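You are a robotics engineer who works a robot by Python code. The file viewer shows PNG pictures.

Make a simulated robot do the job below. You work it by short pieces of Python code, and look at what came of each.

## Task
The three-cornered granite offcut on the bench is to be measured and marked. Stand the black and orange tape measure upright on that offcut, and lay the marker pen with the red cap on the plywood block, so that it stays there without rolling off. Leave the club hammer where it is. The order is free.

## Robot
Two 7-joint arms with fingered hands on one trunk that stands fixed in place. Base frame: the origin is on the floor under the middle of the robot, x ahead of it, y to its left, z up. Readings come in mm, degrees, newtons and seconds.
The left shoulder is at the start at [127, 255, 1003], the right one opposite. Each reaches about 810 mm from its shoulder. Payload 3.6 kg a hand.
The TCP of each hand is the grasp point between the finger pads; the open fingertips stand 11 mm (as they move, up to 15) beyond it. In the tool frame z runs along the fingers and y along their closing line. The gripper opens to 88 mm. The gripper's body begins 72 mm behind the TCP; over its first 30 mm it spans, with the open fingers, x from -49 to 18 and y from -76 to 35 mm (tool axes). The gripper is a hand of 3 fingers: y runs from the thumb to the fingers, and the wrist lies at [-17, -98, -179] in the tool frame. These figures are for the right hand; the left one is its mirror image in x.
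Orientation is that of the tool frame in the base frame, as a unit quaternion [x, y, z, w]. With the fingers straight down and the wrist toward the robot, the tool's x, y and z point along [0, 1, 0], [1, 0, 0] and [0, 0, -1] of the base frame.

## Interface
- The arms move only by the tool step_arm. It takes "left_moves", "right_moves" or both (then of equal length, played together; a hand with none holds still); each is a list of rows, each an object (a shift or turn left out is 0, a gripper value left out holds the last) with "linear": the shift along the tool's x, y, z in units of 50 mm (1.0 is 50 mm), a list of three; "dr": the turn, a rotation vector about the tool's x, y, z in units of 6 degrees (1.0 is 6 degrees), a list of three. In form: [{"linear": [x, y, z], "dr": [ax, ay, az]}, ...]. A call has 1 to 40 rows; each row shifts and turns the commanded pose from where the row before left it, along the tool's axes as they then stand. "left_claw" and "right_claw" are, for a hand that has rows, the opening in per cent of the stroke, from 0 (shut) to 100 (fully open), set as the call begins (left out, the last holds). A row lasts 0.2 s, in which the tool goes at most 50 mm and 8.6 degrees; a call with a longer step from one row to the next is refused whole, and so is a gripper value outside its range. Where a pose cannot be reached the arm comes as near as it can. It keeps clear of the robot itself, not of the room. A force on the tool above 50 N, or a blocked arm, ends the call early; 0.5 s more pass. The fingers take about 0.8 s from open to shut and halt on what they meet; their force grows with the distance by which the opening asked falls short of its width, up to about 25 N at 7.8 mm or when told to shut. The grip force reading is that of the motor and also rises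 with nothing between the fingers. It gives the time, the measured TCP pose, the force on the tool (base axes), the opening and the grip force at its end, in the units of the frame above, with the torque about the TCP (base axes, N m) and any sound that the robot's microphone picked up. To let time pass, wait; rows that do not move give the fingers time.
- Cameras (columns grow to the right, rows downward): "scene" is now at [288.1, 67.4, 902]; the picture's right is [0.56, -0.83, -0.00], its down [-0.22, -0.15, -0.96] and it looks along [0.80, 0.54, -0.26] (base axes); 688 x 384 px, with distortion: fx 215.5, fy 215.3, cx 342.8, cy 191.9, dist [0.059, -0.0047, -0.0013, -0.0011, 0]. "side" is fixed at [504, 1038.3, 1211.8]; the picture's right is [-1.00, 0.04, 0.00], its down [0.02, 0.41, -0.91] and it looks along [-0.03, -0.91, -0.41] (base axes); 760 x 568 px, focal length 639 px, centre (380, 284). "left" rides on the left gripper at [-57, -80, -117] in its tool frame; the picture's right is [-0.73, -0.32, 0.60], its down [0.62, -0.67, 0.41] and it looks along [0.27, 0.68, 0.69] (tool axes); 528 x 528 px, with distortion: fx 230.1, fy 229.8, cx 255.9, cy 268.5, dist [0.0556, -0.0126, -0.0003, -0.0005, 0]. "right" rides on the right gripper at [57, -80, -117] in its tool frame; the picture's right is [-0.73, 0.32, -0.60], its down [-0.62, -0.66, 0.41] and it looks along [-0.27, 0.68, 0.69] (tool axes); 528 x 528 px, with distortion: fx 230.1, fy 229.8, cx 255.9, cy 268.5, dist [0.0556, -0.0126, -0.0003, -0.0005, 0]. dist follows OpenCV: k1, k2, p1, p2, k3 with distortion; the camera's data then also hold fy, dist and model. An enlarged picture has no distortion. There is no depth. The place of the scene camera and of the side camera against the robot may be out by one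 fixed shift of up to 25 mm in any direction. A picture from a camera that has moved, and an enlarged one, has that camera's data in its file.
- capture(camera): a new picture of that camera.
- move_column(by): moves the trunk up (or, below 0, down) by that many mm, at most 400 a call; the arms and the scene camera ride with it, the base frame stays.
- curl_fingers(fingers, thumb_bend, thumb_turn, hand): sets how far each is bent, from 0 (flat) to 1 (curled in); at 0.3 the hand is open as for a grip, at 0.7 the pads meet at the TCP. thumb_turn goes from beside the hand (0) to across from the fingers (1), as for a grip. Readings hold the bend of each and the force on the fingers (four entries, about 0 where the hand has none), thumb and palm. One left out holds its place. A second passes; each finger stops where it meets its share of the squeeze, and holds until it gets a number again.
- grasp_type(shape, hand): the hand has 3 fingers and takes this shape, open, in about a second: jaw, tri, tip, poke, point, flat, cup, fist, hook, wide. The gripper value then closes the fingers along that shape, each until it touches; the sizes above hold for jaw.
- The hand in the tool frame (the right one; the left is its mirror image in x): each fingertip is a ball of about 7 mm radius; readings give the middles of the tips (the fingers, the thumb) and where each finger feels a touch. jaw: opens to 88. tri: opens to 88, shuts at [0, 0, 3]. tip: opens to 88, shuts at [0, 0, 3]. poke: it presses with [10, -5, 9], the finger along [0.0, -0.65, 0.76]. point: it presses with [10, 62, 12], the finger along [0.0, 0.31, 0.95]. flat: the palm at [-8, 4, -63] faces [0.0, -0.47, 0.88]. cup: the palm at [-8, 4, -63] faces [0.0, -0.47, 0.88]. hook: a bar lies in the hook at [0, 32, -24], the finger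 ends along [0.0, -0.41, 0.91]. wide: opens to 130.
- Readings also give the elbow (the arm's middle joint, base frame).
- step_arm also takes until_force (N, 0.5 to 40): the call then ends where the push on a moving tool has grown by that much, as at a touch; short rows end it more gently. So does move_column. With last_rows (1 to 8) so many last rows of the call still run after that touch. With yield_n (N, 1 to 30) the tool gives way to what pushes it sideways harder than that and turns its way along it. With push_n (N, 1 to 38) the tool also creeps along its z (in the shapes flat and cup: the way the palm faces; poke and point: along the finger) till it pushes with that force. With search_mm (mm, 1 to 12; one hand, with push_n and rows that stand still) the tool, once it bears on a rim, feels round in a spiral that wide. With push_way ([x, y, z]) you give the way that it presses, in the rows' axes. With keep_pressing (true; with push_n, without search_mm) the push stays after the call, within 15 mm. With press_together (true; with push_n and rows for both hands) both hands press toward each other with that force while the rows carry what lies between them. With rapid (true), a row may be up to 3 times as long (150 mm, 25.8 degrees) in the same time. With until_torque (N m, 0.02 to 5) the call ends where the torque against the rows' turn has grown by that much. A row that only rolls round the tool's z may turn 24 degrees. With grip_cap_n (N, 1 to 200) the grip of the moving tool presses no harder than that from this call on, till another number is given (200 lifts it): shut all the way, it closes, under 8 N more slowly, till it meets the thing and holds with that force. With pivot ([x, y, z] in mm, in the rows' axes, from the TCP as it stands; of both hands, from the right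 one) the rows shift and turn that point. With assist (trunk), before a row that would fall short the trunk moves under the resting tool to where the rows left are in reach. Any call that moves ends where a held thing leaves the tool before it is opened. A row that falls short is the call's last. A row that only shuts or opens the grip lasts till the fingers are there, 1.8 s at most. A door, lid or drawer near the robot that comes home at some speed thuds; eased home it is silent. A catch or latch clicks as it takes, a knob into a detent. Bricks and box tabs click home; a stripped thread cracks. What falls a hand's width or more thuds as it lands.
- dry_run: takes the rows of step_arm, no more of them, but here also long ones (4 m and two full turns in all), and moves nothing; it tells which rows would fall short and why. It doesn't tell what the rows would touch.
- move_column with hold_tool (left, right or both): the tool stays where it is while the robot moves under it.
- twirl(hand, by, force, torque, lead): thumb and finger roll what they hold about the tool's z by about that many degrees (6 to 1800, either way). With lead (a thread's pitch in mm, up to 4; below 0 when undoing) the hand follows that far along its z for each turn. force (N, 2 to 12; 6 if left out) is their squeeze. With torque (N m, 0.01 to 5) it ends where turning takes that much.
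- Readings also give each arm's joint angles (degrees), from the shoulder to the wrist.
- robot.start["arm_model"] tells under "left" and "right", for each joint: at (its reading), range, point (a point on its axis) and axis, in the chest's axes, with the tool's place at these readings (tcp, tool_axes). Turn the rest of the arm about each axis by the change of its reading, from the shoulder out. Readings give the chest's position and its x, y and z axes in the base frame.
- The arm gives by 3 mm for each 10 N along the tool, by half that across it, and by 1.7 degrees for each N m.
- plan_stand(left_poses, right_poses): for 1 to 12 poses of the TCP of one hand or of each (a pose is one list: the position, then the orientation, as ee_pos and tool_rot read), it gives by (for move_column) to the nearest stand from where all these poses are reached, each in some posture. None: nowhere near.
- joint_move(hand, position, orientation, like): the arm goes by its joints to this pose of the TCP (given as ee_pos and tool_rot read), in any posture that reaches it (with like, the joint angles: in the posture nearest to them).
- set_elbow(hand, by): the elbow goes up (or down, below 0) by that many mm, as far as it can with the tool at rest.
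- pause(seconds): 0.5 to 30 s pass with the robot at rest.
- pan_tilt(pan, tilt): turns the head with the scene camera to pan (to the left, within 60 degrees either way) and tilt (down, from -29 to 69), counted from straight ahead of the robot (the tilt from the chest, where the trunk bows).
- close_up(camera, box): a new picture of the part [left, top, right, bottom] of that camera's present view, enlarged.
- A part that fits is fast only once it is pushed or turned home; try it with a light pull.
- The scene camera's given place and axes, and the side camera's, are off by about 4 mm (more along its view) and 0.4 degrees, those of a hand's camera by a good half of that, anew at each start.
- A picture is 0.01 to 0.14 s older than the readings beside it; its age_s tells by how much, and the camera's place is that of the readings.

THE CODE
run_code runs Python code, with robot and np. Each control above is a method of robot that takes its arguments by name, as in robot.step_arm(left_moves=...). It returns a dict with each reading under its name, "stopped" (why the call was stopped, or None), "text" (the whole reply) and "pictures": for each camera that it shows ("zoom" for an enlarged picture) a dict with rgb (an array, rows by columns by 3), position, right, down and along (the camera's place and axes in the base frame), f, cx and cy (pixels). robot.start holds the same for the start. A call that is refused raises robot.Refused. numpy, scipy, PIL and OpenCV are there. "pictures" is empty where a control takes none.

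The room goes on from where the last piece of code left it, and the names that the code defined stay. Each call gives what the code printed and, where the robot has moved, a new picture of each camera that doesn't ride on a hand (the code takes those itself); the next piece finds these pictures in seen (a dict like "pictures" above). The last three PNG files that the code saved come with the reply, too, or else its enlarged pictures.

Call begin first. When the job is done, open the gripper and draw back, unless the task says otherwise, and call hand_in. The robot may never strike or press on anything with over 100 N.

Request:
begin()

```text
The code runs in /workdir/runs/start0.
clock: 0.0
left_ee_pos: [461.6, 263.6, 1097.4]
left_tool_rot: [0.707, 0.707, -0.001, 0.0]
left_force: [0.2, 1.0, 0.0]
left_wrist_torque: [-0.02, -0.02, 0.02]
left_opening: 87.6
left_grasp_force: 0.0
left_shape: jaw
left_bend: [0.3, 0.3, 0.97]
left_finger forces: [0.1, 0.0, 0.1, 0.0, 0.1, 0.1]
left_fingertips: [[-9.6, 51.4, 3.2], [10.1, 50.2, 2.7], [0.5, -51.2, 1.3]]
left_joint angles: [125.6, 53.8, -52.1, 117.8, 91.3, -115.4, 60.8]
left_elbow: [312.7, 492.7, 1087.7]
right_ee_pos: [503.4, -141.0, 1115.3]
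right_tool_rot: [0.707, 0.707, -0.001, 0.0]
right_force: [1.0, -0.5, 0.5]
right_wrist_torque: [0.0, 0.03, -0.01]
right_opening: 87.7
right_grasp_force: 0.1
right_shape: jaw
right_bend: [0.3, 0.3, 0.97]
right_finger forces: [0.1, 0.0, 0.0, 0.0, 0.0, 0.0]
right_fingertips: [[10.1, 51.2, 2.8], [-10.1, 50.8, 2.9], [-0.4, -50.5, 1.2]]
right_joint angles: [129.9, 30.8, -59.4, 105.0, 84.1, -115.5, 69.7]
right_elbow: [379.0, -393.4, 1128.5]
trunk travel left (down, up): [-150.0, 607.0]
chest position: [112.7, 1.0, 1007.9]
chest axes: [[0.9586, 0.0001, -0.2846], [-0.0002, 1.0, -0.0004], [0.2846, 0.0005, 0.9586]]
head pan, tilt: [34.3, 15.0]
at 0 s; pictures: scene, side
```

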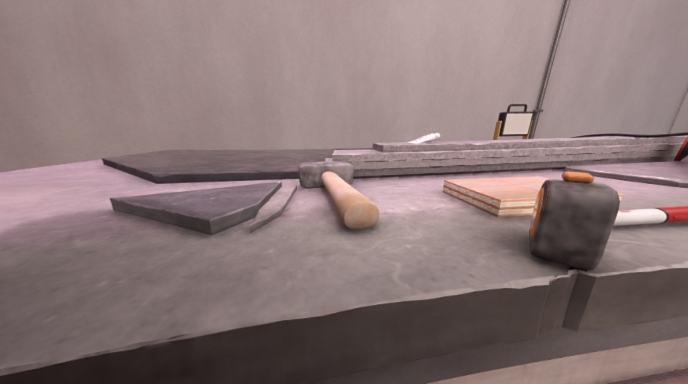

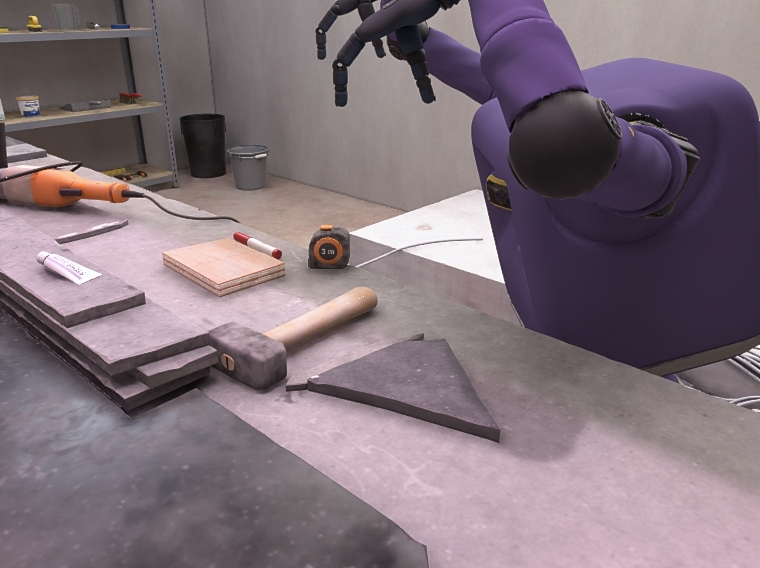

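```python
import numpy as np, cv2
from PIL import Image
print(robot.start.keys())
print({k:(v if k!='rgb' else v.shape) for k,v in robot.start['pictures']['scene'].items()})
print(robot.start['arm_model'])
def save(p,name):
    Image.fromarray(np.asarray(p['rgb']).astype(np.uint8)).save(name)
L0=robot.capture(camera='left')['pictures']['left']; save(L0,'l0.png')
R0=robot.capture(camera='right')['pictures']['right']; save(R0,'r0.png')
z=robot.close_up(camera='side',box=[140,190,540,470])['pictures']['zoom']; save(z,'z0.png')
print({k:(v if k!='rgb' else v.shape) for k,v in z.items()})
print({k:(v if k!='rgb' else v.shape) for k,v in L0.items()})
```

```text
dict_keys(['stopped', 'text', 'clock', 'left_ee_pos', 'left_tool_rot', 'left_force', 'left_wrist_torque', 'left_opening', 'left_grasp_force', 'left_shape', 'left_bend', 'left_finger forces', 'left_fingertips', 'left_joint angles', 'left_elbow', 'right_ee_pos', 'right_tool_rot', 'right_force', 'right_wrist_torque', 'right_opening', 'right_grasp_force', 'right_shape', 'right_bend', 'right_finger forces', 'right_fingertips', 'right_joint angles', 'right_elbow', 'trunk travel left (down, up)', 'chest position', 'chest axes', 'head pan, tilt', 'pictures', 'arm_model'])
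{'position': array([288.1,  67.4, 902. ]), 'right': array([ 0.5637, -0.826 , -0.0021]), 'down': array([-0.2178, -0.1462, -0.965 ]), 'along': array([ 0.7967,  0.5444, -0.2623]), 'f': 215.5, 'cx': 342.8, 'cy': 191.9, 'fy': 215.3, 'dist': array([ 0.059 , -0.0047, -0.0013, -0.0011,  0.    ]), 'model': 'radial', 'age_s': 0.049, 'rgb': (384, 688, 3)}
{'left': {'at': [125.57, 53.77, -52.05, 117.77, 91.31, -115.45, 60.78], 'range': [[-66.0, 170.0], [-23.0, 147.0], [-147.0, 147.0], [2.0, 144.0], [-164.0, 164.0], [-115.0, 115.0], [-172.0, 172.0]], 'point': [[15.4, 186.2, 0.1], [15.4, 254.2, 0.2], [60.3, 329.7, 32.6], [169.4, 492.2, 133.6], [176.1, 434.1, 210.5], [159.4, 279.7, 329.8], [203.7, 279.7, 297.2]], 'axis': [[0.0001, -1.0, -0.0004], [-0.5853, -0.0004, 0.8108], [-0.4791, -0.8066, -0.3462], [0.8638, -0.3632, -0.3492], [0.0852, 0.7884, -0.6092], [-0.5162, -0.488, -0.7038], [-0.8062, -0.0007, 0.5917]], 'slides': [False, False, False, False, False, False, False], 'tcp': [304.6, 263.0, 186.5], 'tool_axes': [[-0.0004, 1.0, 0.0005], [0.9577, 0.0003, 0.2878], [0.2878, 0.0006, -0.9577]]}, 'right': {'at': [129.91, 30.81, -59.41, 105.0, 84.07, -115.49, 69.65], 'range': [[-66.0, 170.0], [-23.0, 147.0], [-147.0, 147.0], [2.0, 144.0], [-164.0, 164.0], [-115.0, 115.0], [-172.0, 172.0]], 'point': [[15.5, -187.0, 0.0], [15.5, -255.0, -0.1], [76.9, -303.0, 51.8], [220.5, -393.3, 192.4], [224.2, -324.2, 259.8], [192.5, -158.4, 359.2], [236.9, -158.4, 326.6]], 'axis': [[0.0001, -1.0, -0.0004], [0.645, 0.0004, -0.7642], [0.6564, -0.5123, 0.5537], [-0.7543, -0.4374, 0.4895], [-0.1616, 0.8465, 0.5073], [0.5549, -0.3472, 0.756], [0.8061, 0.0001, -0.5917]], 'slides': [False, False, False, False, False, False, False], 'tcp': [337.7, -141.7, 215.9], 'tool_axes': [[-0.0004, 1.0, -0.0004], [0.9577, 0.0005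, 0.2877], [0.2877, -0.0003, -0.9577]]}}
{'position': array([ 504. , 1038.3, 1211.8]), 'right': array([-0.9993,  0.0381,  0.    ]), 'down': array([ 0.0154,  0.4054, -0.914 ]), 'along': array([-0.0348, -0.9134, -0.4057]), 'f': 1214.7, 'cx': 456.0, 'cy': 196.6, 'age_s': 0.053, 'rgb': (568, 760, 3)}
{'position': array([ 382.5,  207.6, 1214.5]), 'right': array([-0.3189, -0.7357, -0.5975]), 'down': array([-0.6651,  0.6228, -0.4119]), 'along': array([ 0.6752,  0.2661, -0.688 ]), 'f': 230.1, 'cx': 255.9, 'cy': 268.5, 'fy': 229.8, 'dist': array([ 0.0556, -0.0126, -0.0003, -0.0005,  0.    ]), 'model': 'radial', 'age_s': 0.026, 'rgb': (528, 528, 3)}
at 0 s; pictures: l0.png, r0.png, z0.png
```

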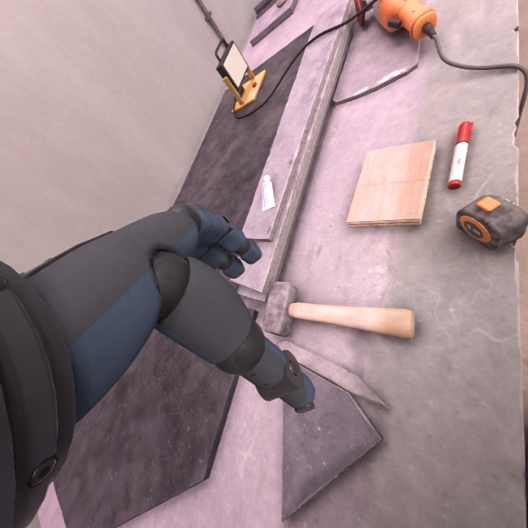

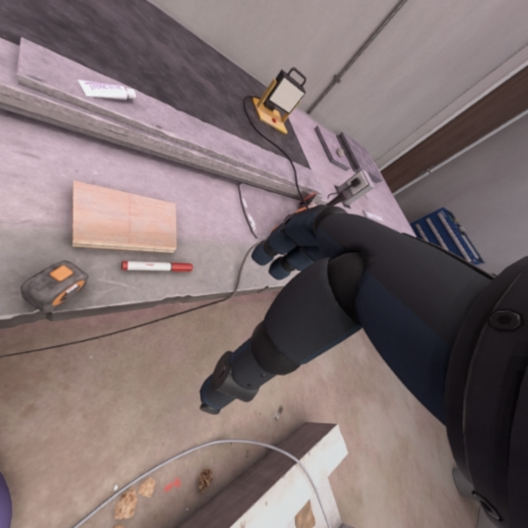

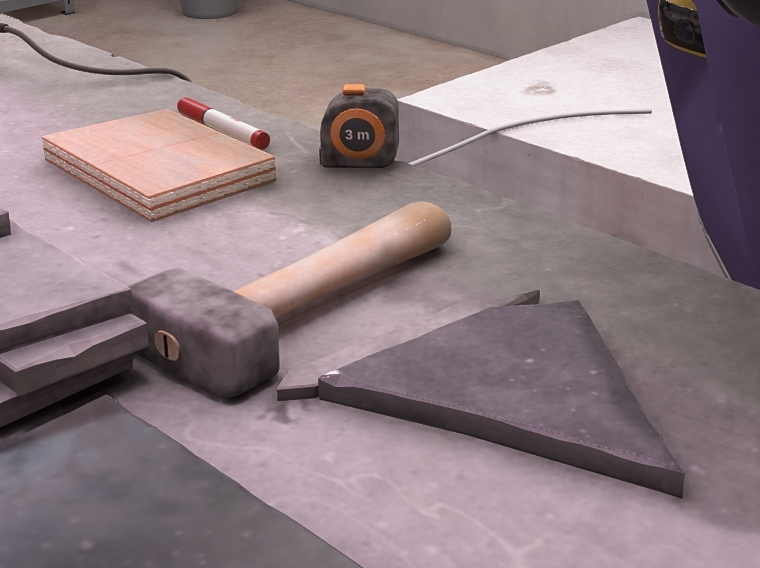

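```python
def ray(p,u,v):
    f=p['f']; fy=p.get('fy',f)
    if p.get('dist') is not None:
        K=np.array([[f,0,p['cx']],[0,fy,p['cy']],[0,0,1]],float)
        xy=cv2.undistortPointsIter(np.array([[[u,v]]],float),K,np.array(p['dist'],float),None,None,(3,100,1e-9))[0,0]
    else:
        xy=[(u-p['cx'])/f,(v-p['cy'])/fy]
    d=np.array(p['right'])*xy[0]+np.array(p['down'])*xy[1]+np.array(p['along'])
    return np.array(p['position'],float), d/np.linalg.norm(d)
def tri(*obs):
    A=np.zeros((3,3));b=np.zeros(3);rs=[]
    for p,u,v in obs:
        o,d=ray(p,u,v);M=np.eye(3)-np.outer(d,d);A+=M;b+=M@o;rs.append((o,d))
    X=np.linalg.solve(A,b)
    return X.round(1),[round(float(np.linalg.norm(np.cross(X-o,d))),1) for o,d in rs]
def onz(p,u,v,z):
    o,d=ray(p,u,v); return (o+d*(z-o[2])/d[2]).round(1)
def proj(p,X):
    X=np.atleast_2d(np.array(X,float))-np.array(p['position'])
    c=np.stack([X@p['right'],X@p['down'],X@p['along']],1)
    f=p['f']; fy=p.get('fy',f)
    K=np.array([[f,0,p['cx']],[0,fy,p['cy']],[0,0,1]],float)
    dist=np.array(p['dist'],float) if p.get('dist') is not None else np.zeros(5)
    return cv2.projectPoints(c,np.zeros(3),np.zeros(3),K,dist)[0][:,0].round(1)
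def zoom(cam,box,name):
    p=robot.close_up(camera=cam,box=box)['pictures']['zoom']; save(p,name); return p
S0=robot.start['pictures']['side']; C0=robot.start['pictures']['scene']; ZS0=z
ZL1=zoom('left',[335,100,528,293],'zl1.png')
ZR1=zoom('right',[10,150,210,350],'zr1.png')
ZL2=zoom('left',[230,270,480,520],'zl2.png')
```

```text
at 0 s; pictures: zl1.png, zr1.png, zl2.png
```

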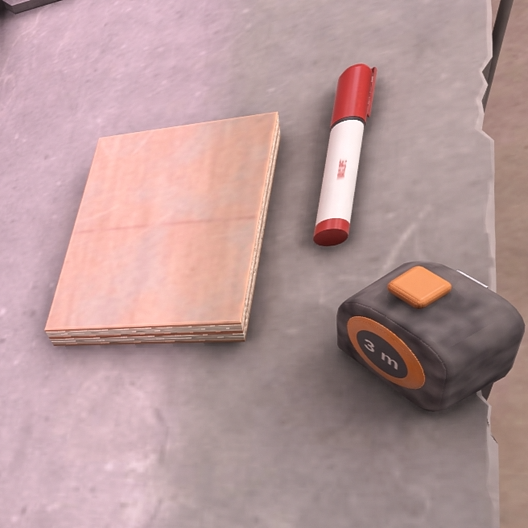

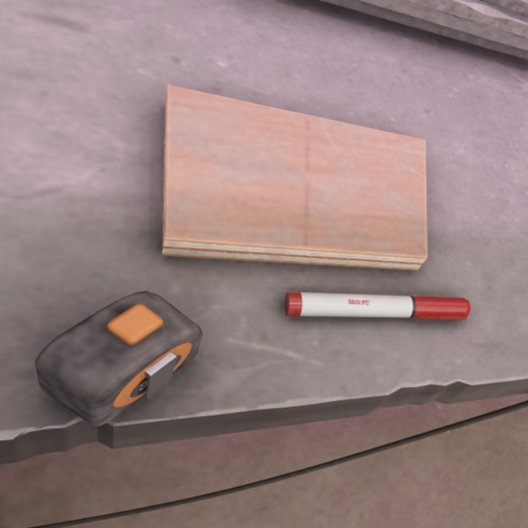

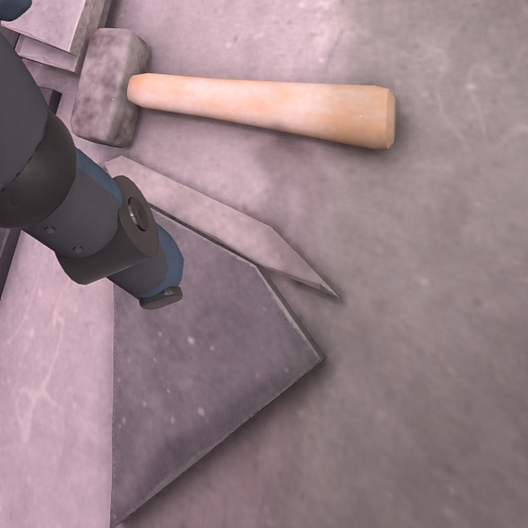

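```python
print('ply')
print(tri((ZL1,45,330),(ZR1,167,85),(ZS0,152,208)))
print(tri((ZL1,244,322),(ZR1,163,239),(ZS0,275,157)))
print(tri((ZL1,278,112),(ZR1,427,259),(ZS0,170,110)))
print(tri((ZL1,99,138),(ZR1,426,140),(ZS0,42,137)))
print('ply 2cam')
print(tri((ZL1,45,330),(ZR1,167,85)))
print(tri((ZL1,244,322),(ZR1,163,239)))
print(tri((ZL1,278,112),(ZR1,427,259)))
print(tri((ZL1,99,138),(ZR1,426,140)))
print('ply bottom')
print(tri((ZL1,245,341),(ZR1,163,254)), tri((ZL1,245,341),(ZR1,163,254),(ZS0,275,179)))
print('marker')
print(tri((ZL1,330,237),(ZR1,286,304)),tri((ZL1,330,237),(ZR1,286,304),(ZS0,262,140)))
print(tri((ZL1,358,70),(ZR1,470,309)))
print('button')
print(tri((ZL1,421,284),(ZR1,135,323)),tri((ZL1,421,284),(ZR1,135,323),(ZS0,354,86)))
print('offcut')
print(tri((ZL2,322,358),(ZS0,579,301)))
print(tri((ZL2,256,265),(ZS0,488,307)))
print(tri((ZL2,110,527),(ZS0,684,473)))
```

```text
ply
(array([713.4, 139.3, 807.5]), [2.6, 2.5, 1.4])
(array([618.7,  58.2, 814.5]), [2.1, 3.1, 5.2])
(array([731.4, -64.8, 814. ]), [1.0, 3.9, 4.8])
(array([833.3,   2.5, 813. ]), [1.8, 4.7, 6.0])
ply 2cam
(array([708.2, 138. , 814. ]), [1.1, 1.1])
(array([615.5,  58.3, 815.1]), [0.4, 0.4])
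(array([728.5, -64.3, 813.8]), [1.4, 1.4])
(array([827.1,   3.1, 814.8]), [1.4, 1.4])
ply bottom
(array([617.7,  58.8, 792. ]), [0.3, 0.3]) (array([620. ,  58.5, 793.5]), [2.4, 2.9, 5.3])
marker
(array([635.5, -15.1, 799.8]), [1.2, 1.2]) (array([638.2, -15.4, 801. ]), [1.8, 4.1, 5.9])
(array([ 723.9, -115.5,  801.5]), [0.9, 0.9])
button
(array([549.6,  18. , 859.8]), [0.3, 0.3]) (array([550.8,  17.8, 863.8]), [2.9, 2.7, 5.1])
offcut
(array([392. , 308.5, 807.8]), [0.4, 0.4])
(array([453.5, 315.3, 807.9]), [1.2, 1.2])
(array([360.8, 499. , 805.1]), [1.8, 1.8])
at 0 s; pictures: none, as the robot has not moved
```

```python
r=robot.pan_tilt(pan=-12,tilt=18)
print(r['text'])
C1=robot.capture(camera='scene')['pictures']['scene']
print(proj(C1,[[550,18,825],[680,-65,800]]))
u,v=proj(C1,[[550,18,825]])[0]
ZC1=zoom('scene',[int(u-70),int(v-45),int(u+90),int(v+45)],'zc1.png')
u,v=proj(S0,[[550,18,825]])[0]
ZS1=zoom('side',[int(u-70),int(v-50),int(u+60),int(v+47)],'zs1.png')
u,v=proj(L0,[[550,18,825]])[0]
ZL3=zoom('left',[440,178,528,266],'zl3.png')
```

```text
clock: 1.5
left_ee_pos: [462.1, 263.4, 1097.0]
left_tool_rot: [0.707, 0.707, -0.001, 0.0]
left_force: [-0.6, 0.0, -0.2]
left_wrist_torque: [0.01, 0.0, 0.01]
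left_opening: 87.6
left_grasp_force: 0.1
left_shape: jaw
left_bend: [0.3, 0.3, 0.97]
left_finger forces: [0.0, 0.0, 0.0, 0.0, 0.1, 0.0]
left_fingertips: [[-9.6, 51.4, 3.2], [10.1, 50.2, 2.7], [0.5, -51.2, 1.3]]
left_joint angles: [125.5, 53.8, -52.1, 117.7, 91.3, -115.4, 60.7]
left_elbow: [312.7, 492.7, 1087.7]
right_ee_pos: [503.8, -141.2, 1115.1]
right_tool_rot: [0.707, 0.707, -0.001, 0.0]
right_force: [0.8, -0.5, 0.3]
right_wrist_torque: [0.05, -0.02, 0.02]
right_opening: 87.7
right_grasp_force: 0.1
right_shape: jaw
right_bend: [0.3, 0.3, 0.97]
right_finger forces: [0.1, 0.0, 0.0, 0.1, 0.0, 0.0]
right_fingertips: [[10.1, 51.2, 2.8], [-10.1, 50.8, 2.9], [-0.4, -50.5, 1.2]]
right_joint angles: [129.9, 30.8, -59.4, 104.9, 84.0, -115.5, 69.6]
right_elbow: [379.0, -393.4, 1128.5]
trunk travel left (down, up): [-150.0, 607.0]
chest position: [112.8, 0.9, 1007.9]
chest axes: [[0.9586, -0.0001, -0.2847], [0.0, 1.0, -0.0004], [0.2847, 0.0004, 0.9586]]
head pan, tilt: [-12.1, 22.9]
cut short: leg 1
[[257.5 159.1]
 [320.8 152.4]]
at 2 s; pictures: scene, side, zc1.png, zs1.png, zl3.png
```

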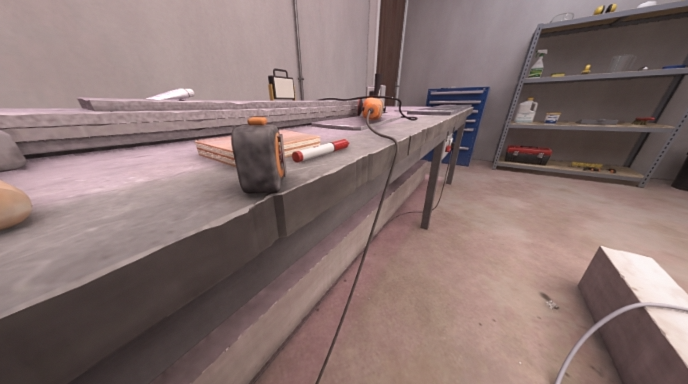

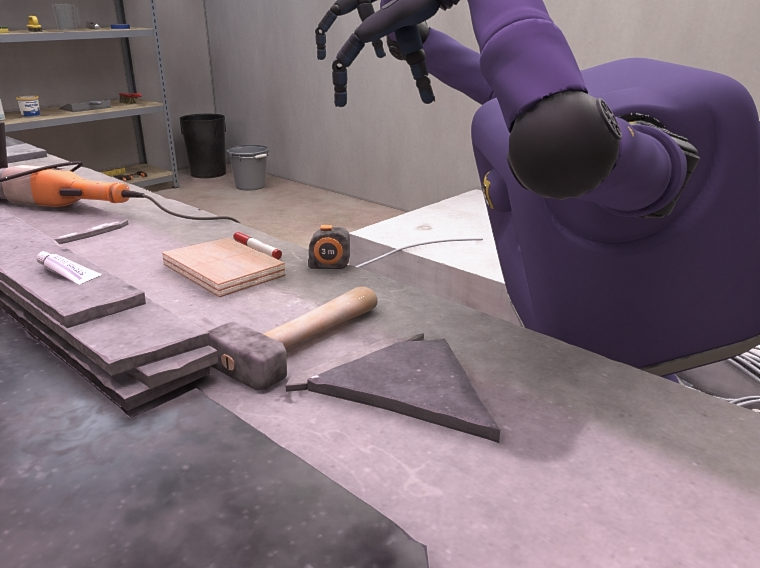

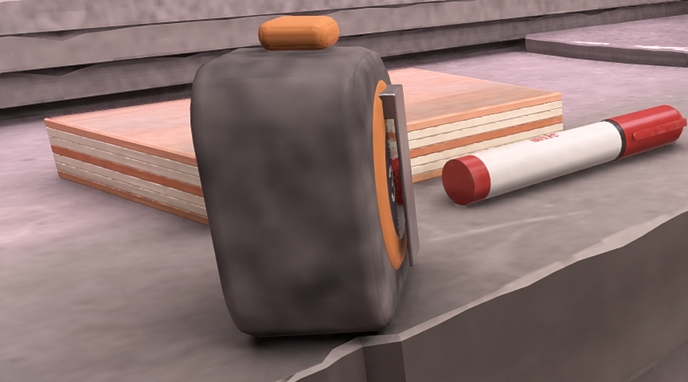

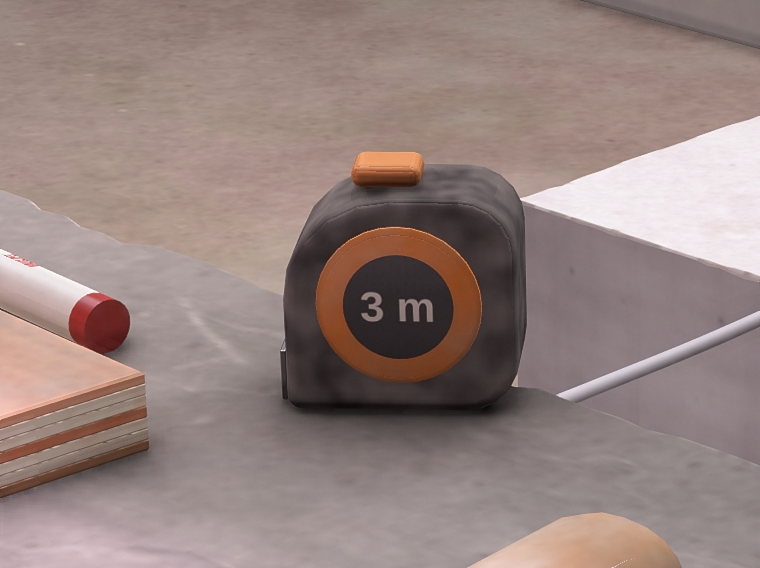

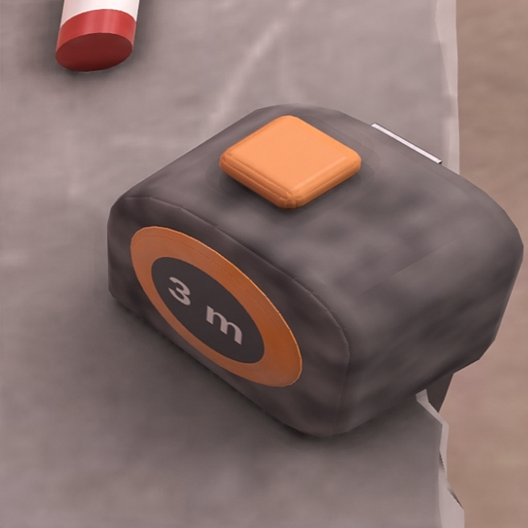

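```python
print('ring c',tri((ZL3,204,313),(ZS1,398,307)))
print('clip',tri((ZL3,372,125),(ZR1,176,357)),tri((ZL3,441,162),(ZR1,148,373)))
print('clip w scene',tri((ZL3,441,162),(ZR1,148,373),(ZC1,396,94)))
for uv in [(288,115),(221,157),(292,197),(361,156)]: print('btn',onz(ZL3,*uv,859))
for uv in [(141,304),(107,324),(130,341),(164,321)]: print('btnR',onz(ZR1,*uv,859))
for uv in [(290,404),(490,407)]: print('bottom side',onz(ZS1,*uv,795))
for uv in [(108,300),(310,434)]: print('bottom L',onz(ZL3,*uv,794))
for uv in [(240,333),(385,330)]: print('bottom C',onz(ZC1,*uv,794))
print(tri((ZC1,298,20),(ZL3,290,155),(ZR1,135,323)))
print(tri((ZC1,461,181),(ZL1,330,237),(ZR1,286,304)))
```

```text
ring c (array([549. ,  40.3, 827.5]), [4.0, 4.0])
clip (array([552.4,  -3.4, 841.4]), [0.0, 0.0]) (array([536.5,  -1.1, 844. ]), [0.6, 0.6])
clip w scene (array([535.7,  -3.9, 848.7]), [4.8, 1.9, 6.3])
btn [557.1  11.9 859. ]
btn [558.1  25.8 859. ]
btn [541.4  26.4 859. ]
btn [540.2  13.  859. ]
btnR [559.2  23.6 859. ]
btnR [541.9  25.8 859. ]
btnR [541.   12.9 859. ]
btnR [558.4  10.2 859. ]
bottom side [585.5  28.3 795. ]
bottom side [527.2  32.8 795. ]
bottom L [576.1  36.4 794. ]
bottom L [520.5  38.1 794. ]
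bottom C [533.4  33.9 794. ]
bottom C [527.9  -1.4 794. ]
(array([548.3,  16.4, 864.4]), [5.3, 4.9, 0.6])
(array([634.3, -17.6, 803.4]), [5.6, 4.0, 2.4])
at 2 s; pictures: none, as the robot has not moved
```

```python
def ortho(p,z,x0,x1,y0,y1,s=1.0,grid=50):
    xs=np.arange(x1,x0,-1/s); ys=np.arange(y1,y0,-1/s)
    X,Y=np.meshgrid(xs,ys,indexing='ij')
    P=np.stack([X.ravel(),Y.ravel(),np.full(X.size,z)],1)-np.array(p['position'])
    c=np.stack([P@p['right'],P@p['down'],P@p['along']],1)
    a=c[:,0]/c[:,2]; b=c[:,1]/c[:,2]
    if p.get('dist') is not None:
        k1,k2,p1,p2,k3=p['dist']; r2=a*a+b*b; k=1+k1*r2+k2*r2*r2+k3*r2**3
        a,b=a*k+2*p1*a*b+p2*(r2+2*a*a), b*k+p1*(r2+2*b*b)+2*p2*a*b
        bad=(r2>3)
    else: bad=np.zeros(len(a),bool)
    u=a*p['f']+p['cx']; v=b*p.get('fy',p['f'])+p['cy']
    u[(c[:,2]<=0)|bad]=-10
    im=cv2.remap(np.asarray(p['rgb']).astype(np.uint8),u.reshape(X.shape).astype(np.float32),v.reshape(X.shape).astype(np.float32),cv2.INTER_CUBIC)
    im=np.ascontiguousarray(im)
    if grid:
        ov=im.copy()
        for x in range(int(np.ceil(x0/grid)*grid),int(x1),grid):
            r_=int(round((x1-x)*s)); cv2.line(ov,(0,r_),(im.shape[1],r_),(0,255,0),1); cv2.putText(im,str(x),(2,r_-2),0,0.4,(255,255,0),1); cv2.putText(ov,str(x),(2,r_-2),0,0.4,(255,255,0),1)
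        for y in range(int(np.ceil(y0/grid)*grid),int(y1),grid):
            c_=int(round((y1-y)*s)); cv2.line(ov,(c_,0),(c_,im.shape[0]),(0,255,0),1); cv2.putText(im,str(y),(c_+2,12),0,0.4,(255,255,0),1); cv2.putText(ov,str(y),(c_+2,12),0,0.4,(255,255,0),1)
        im=cv2.addWeighted(im,0.7,ov,0.3,0)
    return im
Image.fromarray(ortho(L0,807,200,1400,-600,700,0.7,100)).save('o1.png')
Image.fromarray(ortho(S0,807,200,1400,-600,700,0.7,100)).save('o2.png')
ZL4=zoom('left',[300,0,460,160],'zl4.png')
```

```text
at 2 s; pictures: o1.png, o2.png, zl4.png
```

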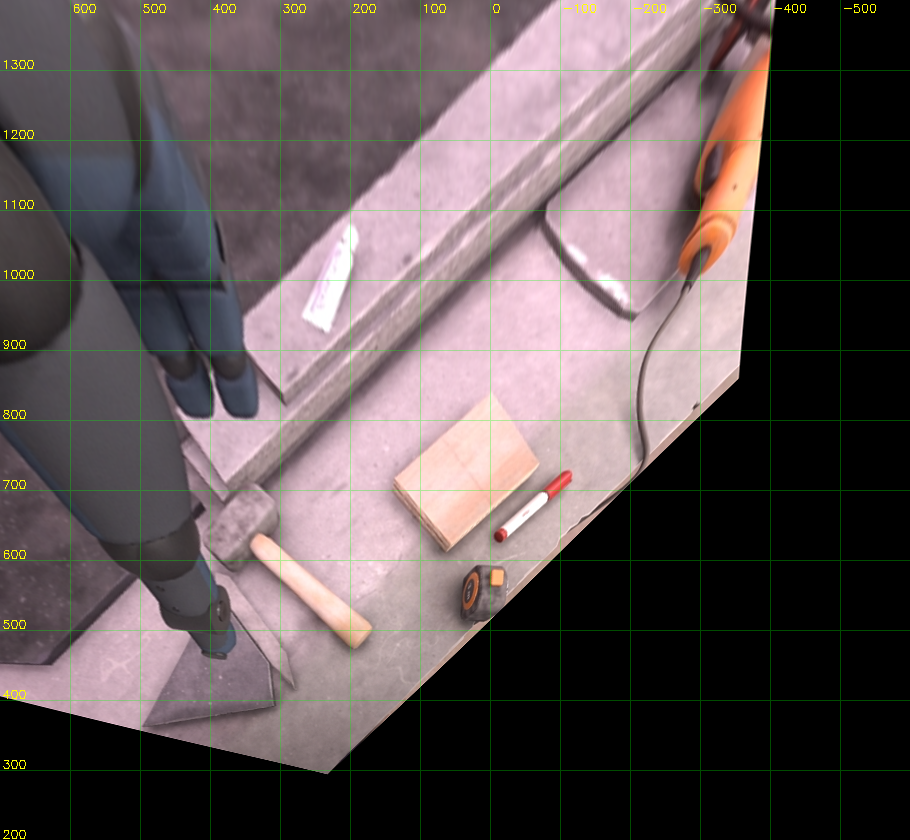

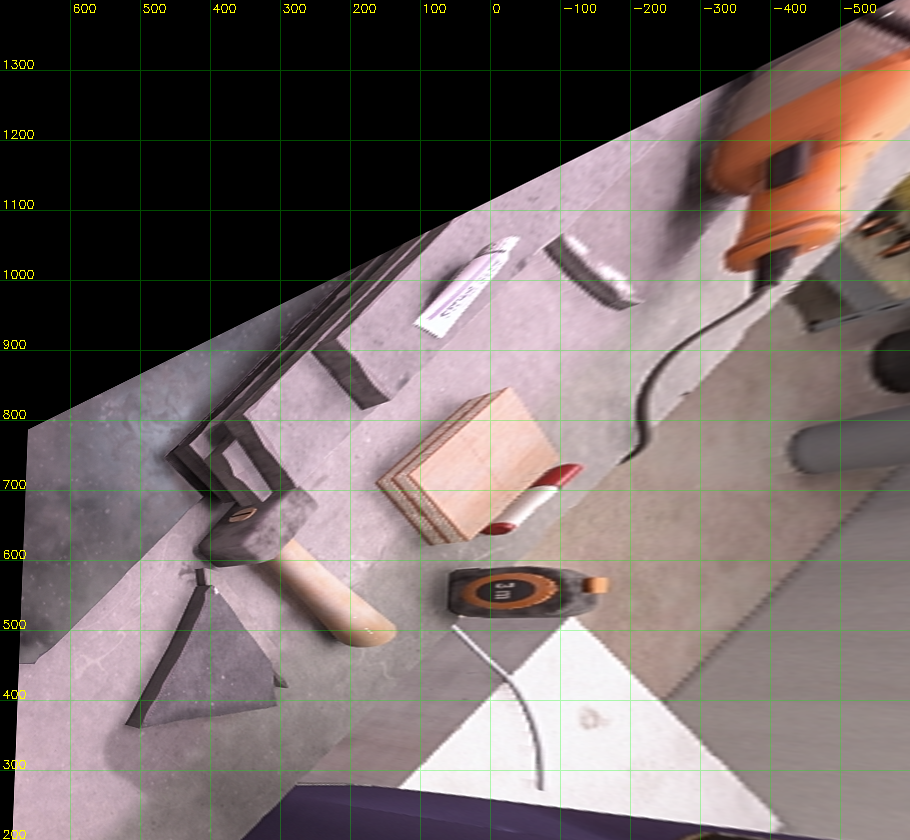

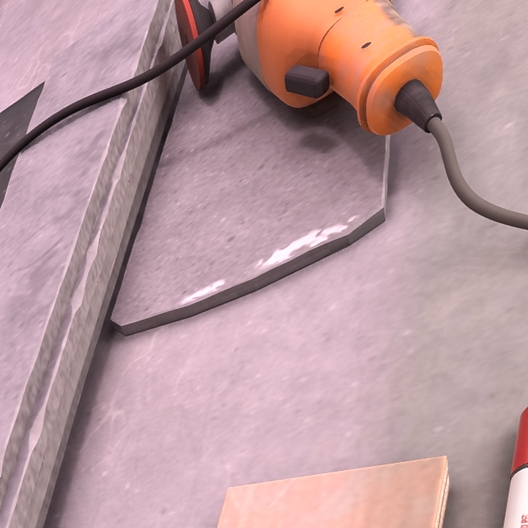

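```python
from scipy.spatial.transform import Rotation as Rot
last=r
def pose(h,st=None):
    st=st or last
    return np.array(st[h+'_ee_pos'],float), Rot.from_quat(st[h+'_tool_rot'])
def Rdown(yaw,tilt=0,roll=0):
    # yaw: direction of tool y in base (deg); tilt: about tool x
    y=np.array([np.cos(np.radians(yaw)),np.sin(np.radians(yaw)),0]); z=np.array([0,0,-1.]); x=np.cross(y,z)
    return Rot.from_matrix(np.stack([x,y,z],1))*Rot.from_rotvec([np.radians(tilt),0,0])*Rot.from_rotvec([0,np.radians(roll),0])
def mkrows(p0,R0,p1,R1,step=30,astep=6,nmin=1):
    p1=np.array(p1,float); rv=(R0.inv()*R1).as_rotvec()
    n=int(max(nmin,np.ceil(np.linalg.norm(p1-p0)/step),np.ceil(np.degrees(np.linalg.norm(rv))/astep)))
    rows=[];R=R0
    for i in range(n):
        rows.append({'linear':(R.inv().apply((p1-p0)/n)/50).tolist(),'dr':(np.degrees(rv)/n/6).tolist()})
        R=R*Rot.from_rotvec(rv/n)
    return rows
def show(h,st=None):
    st=st or last
    print('stopped:',st['stopped'],'| t',st['clock'])
    for k in ['ee_pos','tool_rot','force','wrist_torque','opening','grasp_force','finger forces','fingertips','joint angles','elbow']:
        print(' ',k,st[h+'_'+k])
    extra=[l for l in st['text'].split('\n') if not l.startswith(('left_','right_','clock','chest axes','head pan'))]
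    print(' ',extra, [l for l in st['text'].split('\n') if 'touch' in l])
def goto(h,p1,R1=None,step=30,astep=6,claw=None,dry=False,nmin=1,still=0,**kw):
    global last
    p0,R0=pose(h)
    if R1 is None: R1=R0
    rows=mkrows(p0,R0,p1,R1,step,astep,nmin)+[{'linear':[0,0,0]}]*still
    a={h+'_moves':rows}
    if dry: return robot.dry_run(**a)['text']
    if claw is not None: a[h+'_claw']=claw
    last=robot.step_arm(**a,**kw)
    return last
def P(p,R): return list(map(float,p))+R.as_quat().tolist()
Rt=Rdown(-94); Rm=Rdown(41.3)
print(robot.plan_stand(left_poses=[P([546,19,825],Rt),P([546,19,930],Rt),P([440,392,840],Rt),P([440,392,930],Rt)])['text'])
print(robot.plan_stand(right_poses=[P([680,-65,803],Rm),P([680,-65,900],Rm),P([720,34,825],Rm),P([720,34,900],Rm)])['text'])
print(goto('left',[546,40,960],Rt,dry=True))
print(goto('right',[680,-65,900],Rm,dry=True))
```

```text
by: 0.0
by: -100.0
every row is in reach
left fingertips at the last pose, as now bent (base frame): [[532.0, -10.0, 957.0], [552.0, -11.0, 957.0], [549.0, 91.0, 959.0]]
every row is in reach
right fingertips at the last pose, as now bent (base frame): [[710.0, -24.0, 899.0], [723.0, -39.0, 899.0], [640.0, -99.0, 901.0]]
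at 2 s; pictures: scene, side
```

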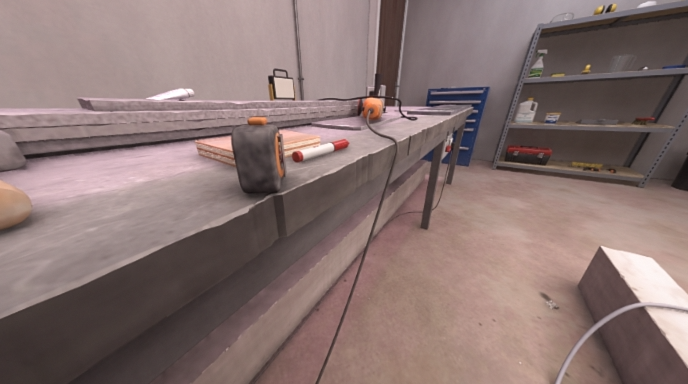

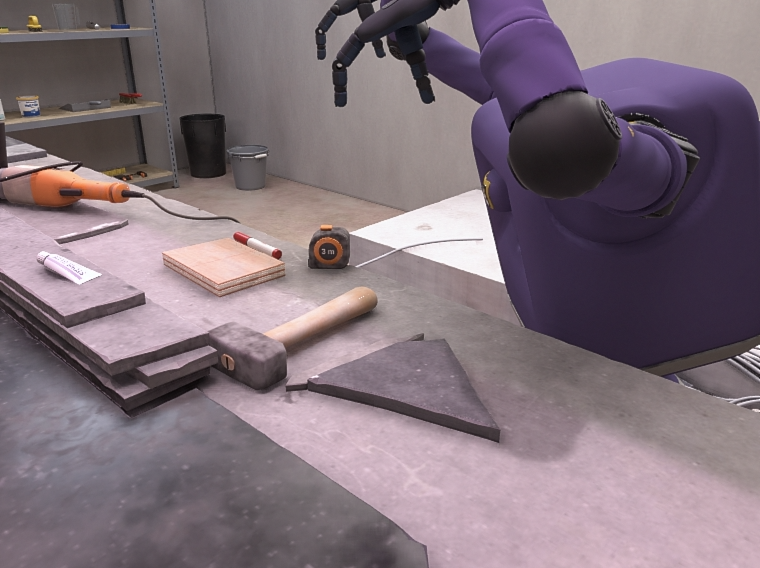

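```python
print(goto('right',[520,-260,1080],dry=True))
print(goto('left',[450,380,980],Rt,dry=True))
goto('right',[520,-260,1080]); show('right')
goto('left',[450,380,980],Rt); show('left')
L1=robot.capture(camera='left')['pictures']['left']; save(L1,'l1.png')
Image.fromarray(ortho(L1,807,300,650,230,580,2,50)).save('o1.png')
```

```text
every row is in reach
right fingertips at the last pose, as now bent (base frame): [[568.0, -250.0, 1079.0], [568.0, -270.0, 1079.0], [466.0, -260.0, 1081.0]]
every row is in reach
left fingertips at the last pose, as now bent (base frame): [[436.0, 330.0, 978.0], [456.0, 329.0, 978.0], [453.0, 431.0, 980.0]]
stopped: None | t 3.7
  ee_pos [516.6, -259.6, 1081.8]
  tool_rot [0.706, 0.708, -0.001, 0.0]
  force [-0.4, 0.2, 0.0]
  wrist_torque [-0.04, 0.0, 0.02]
  opening 87.7
  grasp_force 0.0
  finger forces [0.0, 0.0, 0.1, 0.1, 0.0, 0.0]
  fingertips [[10.1, 51.2, 2.8], [-10.1, 50.8, 2.9], [-0.4, -50.5, 1.2]]
  joint angles [134.9, 54.5, -72.4, 110.9, 89.0, -101.6, 55.4]
  elbow [305.6, -495.1, 1107.2]
  ["right joints allow a turn about the tool's z of: [120.0, -130.0]", 'trunk travel left (down, up): [-150.0, 607.0]', 'chest position: [112.6, 0.3, 1006.0]'] []
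stopped: None | t 7.3
  ee_pos [451.3, 381.4, 981.3]
  tool_rot [0.999, -0.035, 0.001, -0.001]
  force [-0.8, 1.0, 0.4]
  wrist_torque [0.02, 0.01, -0.01]
  opening 87.6
  grasp_force 0.1
  finger forces [0.0, 0.0, 0.0, 0.0, 0.1, 0.0]
  fingertips [[-9.6, 51.4, 3.2], [10.1, 50.2, 2.7], [0.5, -51.2, 1.3]]
  joint angles [103.8, 75.1, -56.0, 98.2, 129.4, -103.4, -56.2]
  elbow [234.0, 550.9, 1008.9]
  ["left joints allow a turn about the tool's z of: [110.0, -130.0]", 'trunk travel left (down, up): [-150.0, 607.0]', 'chest position: [113.6, -0.3, 1003.8]'] []
at 7 s; pictures: scene, side, l1.png, o1.png
```

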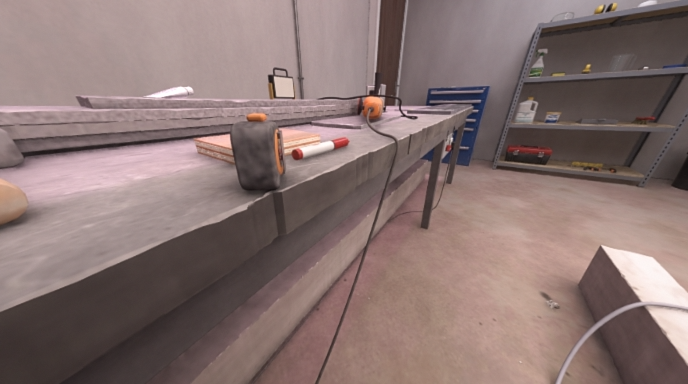

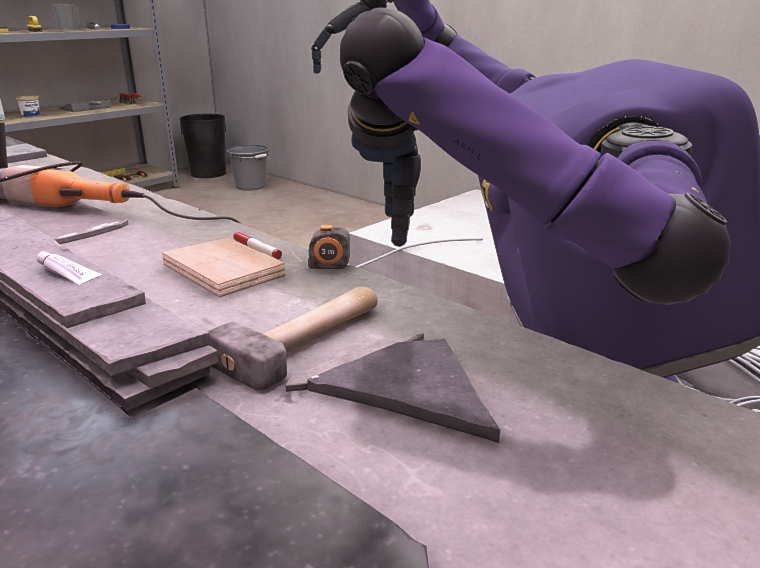

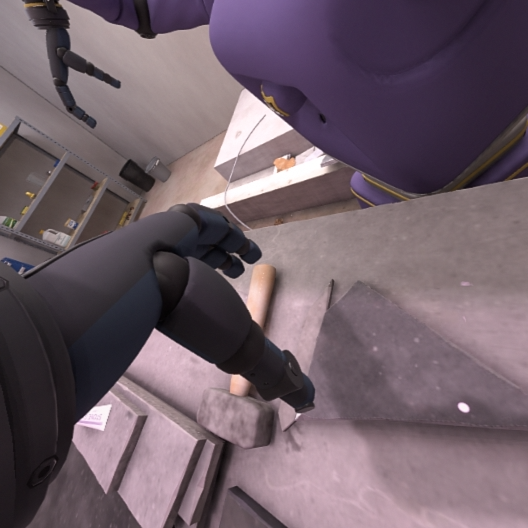

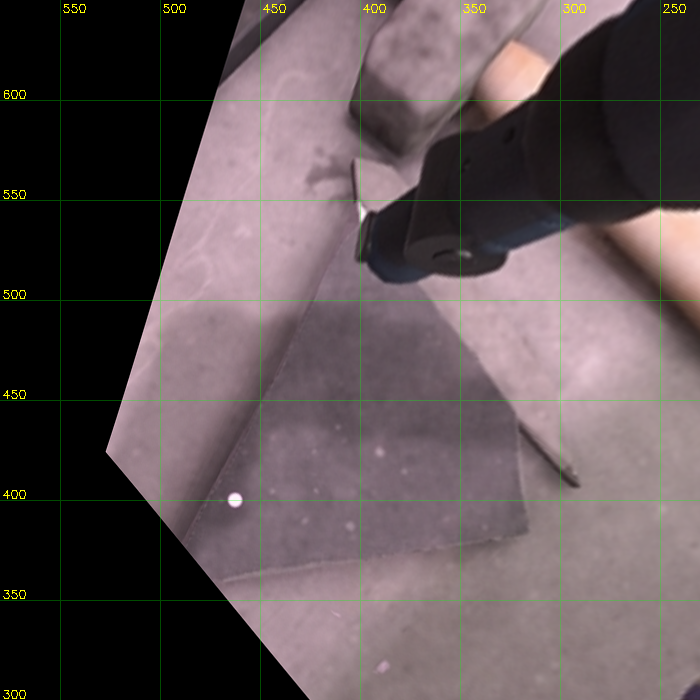

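```python
print(tri((L1,360,281),(ZL2,322,358)), tri((L1,360,281),(ZL2,322,358),(ZS0,579,301)))
print(goto('left',[546,19,930],Rt,dry=True))
goto('left',[546,100,970],Rt)
L2=robot.capture(camera='left')['pictures']['left']; save(L2,'l2.png')
goto('left',[546,19,930],Rt); show('left')
L3=robot.capture(camera='left')['pictures']['left']; save(L3,'l3.png')
```

```text
(array([387.5, 312.2, 794.6]), [5.2, 5.2]) (array([389.1, 312.2, 805.8]), [8.3, 4.6, 4.5])
every row is in reach
left fingertips at the last pose, as now bent (base frame): [[531.0, -32.0, 927.0], [551.0, -33.0, 927.0], [548.0, 69.0, 929.0]]
stopped: None | t 11.5
  ee_pos [544.2, 21.2, 930.9]
  tool_rot [0.999, -0.035, -0.001, 0.002]
  force [-0.2, 1.0, -0.2]
  wrist_torque [-0.01, 0.02, -0.02]
  opening 87.6
  grasp_force 0.1
  finger forces [0.0, 0.1, 0.0, 0.0, 0.0, 0.0]
  fingertips [[-9.6, 51.4, 3.2], [10.1, 50.2, 2.7], [0.5, -51.2, 1.3]]
  joint angles [105.6, 22.9, -68.4, 89.0, 105.8, -78.0, -26.9]
  elbow [426.8, 351.6, 1010.4]
  ["left joints allow a turn about the tool's z of: [80.0, -220.0]", 'trunk travel left (down, up): [-150.0, 607.0]', 'chest position: [113.6, -1.1, 1006.4]'] []
at 12 s; pictures: scene, side, l2.png, l3.png
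```

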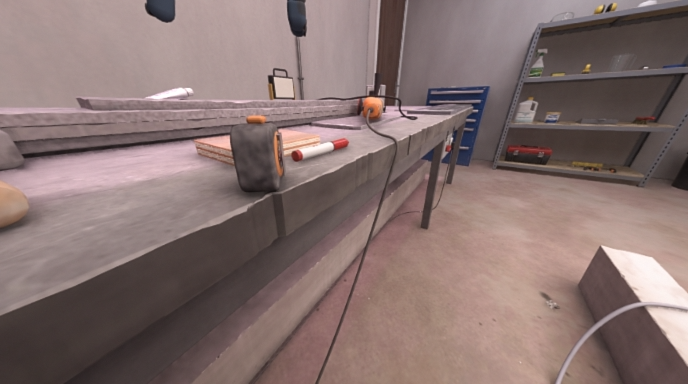

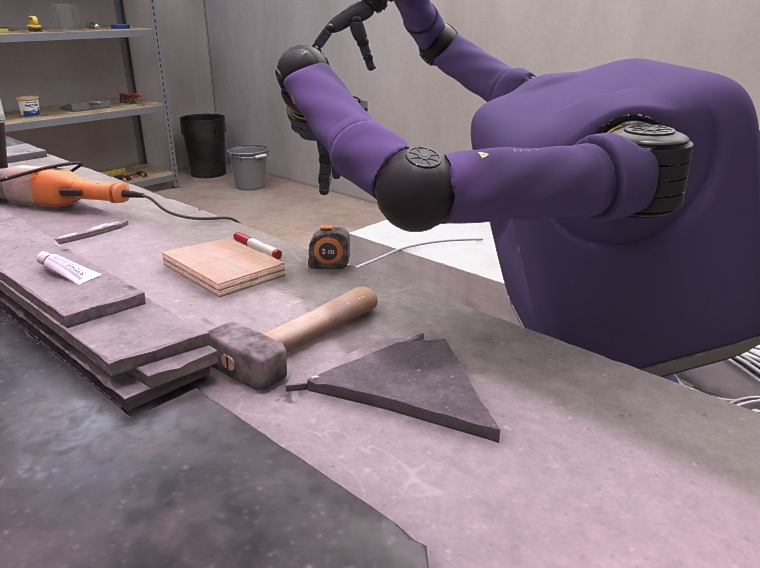

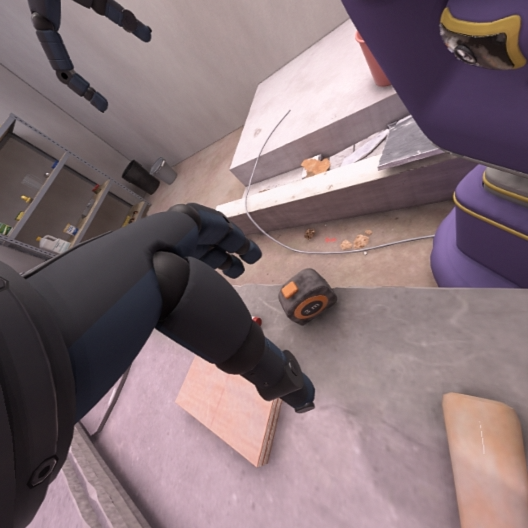

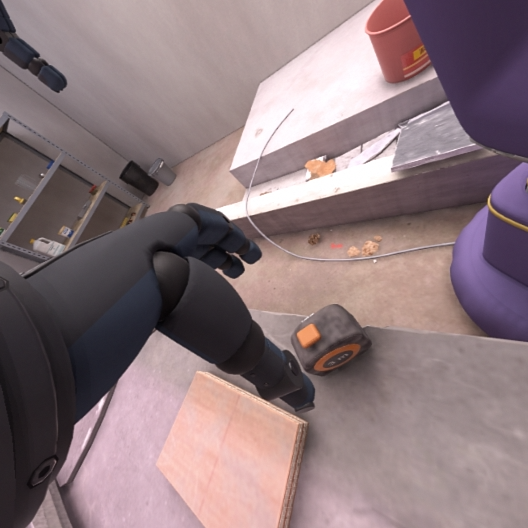

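```python
ZL5=zoom('left',[275,285,385,395],'zl5.png')
Image.fromarray(ortho(ZL5,859,490,610,-40,80,5,10)).save('o1.png')
ZC2=zoom('scene',[100,0,400,210],'zc2.png')
p,R=pose('left')
print(proj(ZC2,[p+R.apply(t) for t in last['left_fingertips']]))
print(proj(seen['side'],[p+R.apply(t) for t in last['left_fingertips']]))
```

```text
[[412.6  68.5]
 [412.8  76.5]
 [179.4  62.2]]
[[340.3 182.5]
 [328.7 182.3]
 [327.9 198.7]]
at 12 s; pictures: zl5.png, o1.png, zc2.png
```

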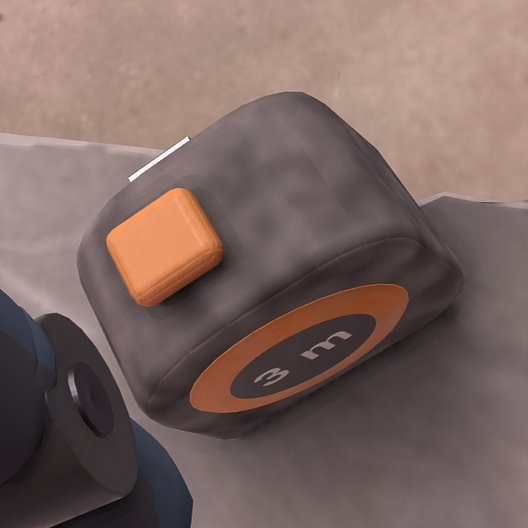

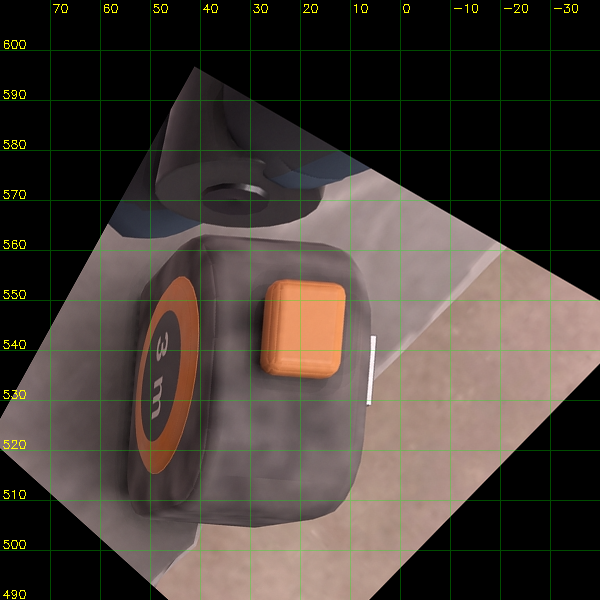

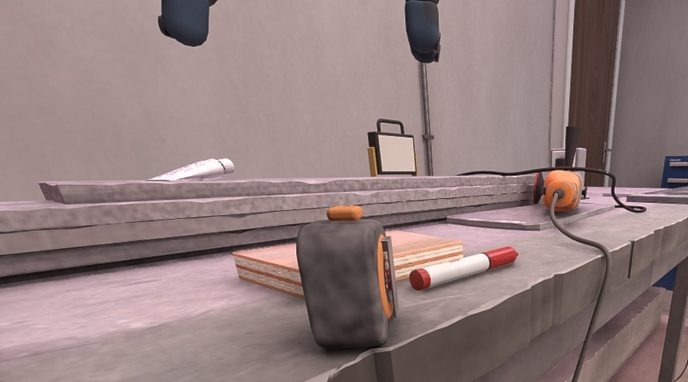

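```python
print('btn',tri((ZL5,157,240),(ZL3,290,155),(ZR1,135,323),(L2,290,289)))
print('btn',tri((ZL5,157,240),(ZR1,135,323)), tri((ZL5,157,240),(L2,290,289)),tri((ZL5,157,240),(ZL3,290,155)))
print('clip',tri((ZL5,129,179),(ZL3,372,125),(ZR1,176,357)),tri((ZL5,189,138),(ZL3,441,162),(ZR1,148,373)))
print('ring',tri((ZL5,303,356),(ZL3,204,313)),tri((ZL5,303,356),(L2,313,308)))
print('ply',tri((L3,307,422),(L2,282,398),(ZL1,244,322),(ZR1,163,239)))
print('ply',tri((L3,198,371),(ZL1,278,112),(ZR1,427,259)))
print('ply',tri((L3,157,464),(L2,176,401),(ZL1,99,138),(ZR1,426,140)))
print('ply',tri((L2,257,466),(ZL1,45,330),(ZR1,167,85)))
```

```text
btn (array([546.5,  18.8, 858.9]), [2.0, 2.7, 3.1, 4.0])
btn (array([546.8,  17.9, 860. ]), [2.4, 2.4]) (array([545.5,  14.6, 850.9]), [1.2, 1.2]) (array([539.1,  29.2, 880.4]), [1.1, 1.1])
clip (array([550.1,  -3.3, 842.9]), [3.1, 1.7, 1.7]) (array([ 5.345e+02, -8.000e-01,  8.455e+02]), [2.9, 1.0, 2.3])
ring (array([540.9,  42.4, 834.2]), [2.2, 2.2]) (array([543.1,  34.2, 813.1]), [1.3, 1.3])
ply (array([627.1,  66.7, 794.2]), [18.7, 31.9, 15.2, 2.5])
ply (array([727.9, -65. , 810.5]), [5.1, 4.0, 1.2])
ply (array([825.9,   1.7, 809.4]), [4.7, 5.1, 6.3, 3.6])
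ply (array([705.5, 137.6, 813.1]), [5.5, 3.8, 1.7])
at 12 s; pictures: none, as the robot has not moved
```

```python
goto('left',[542,18,885],Rt,step=20); print(last['left_ee_pos'])
goto('left',[542,18,829],Rt,step=10,until_force=5); show('left')
L4=robot.capture(camera='left')['pictures']['left']; save(L4,'l4.png')
ZC2=zoom('scene',[130,40,400,210],'zc2.png')
ZS2=zoom('side',[260,180,400,285],'zs2.png')
```

```text
[544.0, 16.1, 885.2]
stopped: None | t 15.2
  ee_pos [543.1, 18.9, 827.6]
  tool_rot [0.999, -0.035, 0.002, -0.004]
  force [0.1, -0.3, -0.5]
  wrist_torque [0.01, 0.0, 0.01]
  opening 87.6
  grasp_force 0.0
  finger forces [0.1, 0.0, 0.0, 0.0, 0.1, 0.0]
  fingertips [[-9.6, 51.4, 3.2], [10.1, 50.2, 2.7], [0.5, -51.2, 1.3]]
  joint angles [95.6, 25.2, -73.9, 93.5, 97.8, -69.3, -29.5]
  elbow [417.3, 360.3, 954.2]
  ["left joints allow a turn about the tool's z of: [140.0, -220.0]", 'trunk travel left (down, up): [-150.0, 607.0]', 'chest position: [113.8, -0.9, 1007.5]'] []
at 15 s; pictures: scene, side, l4.png, zc2.png, zs2.png
```

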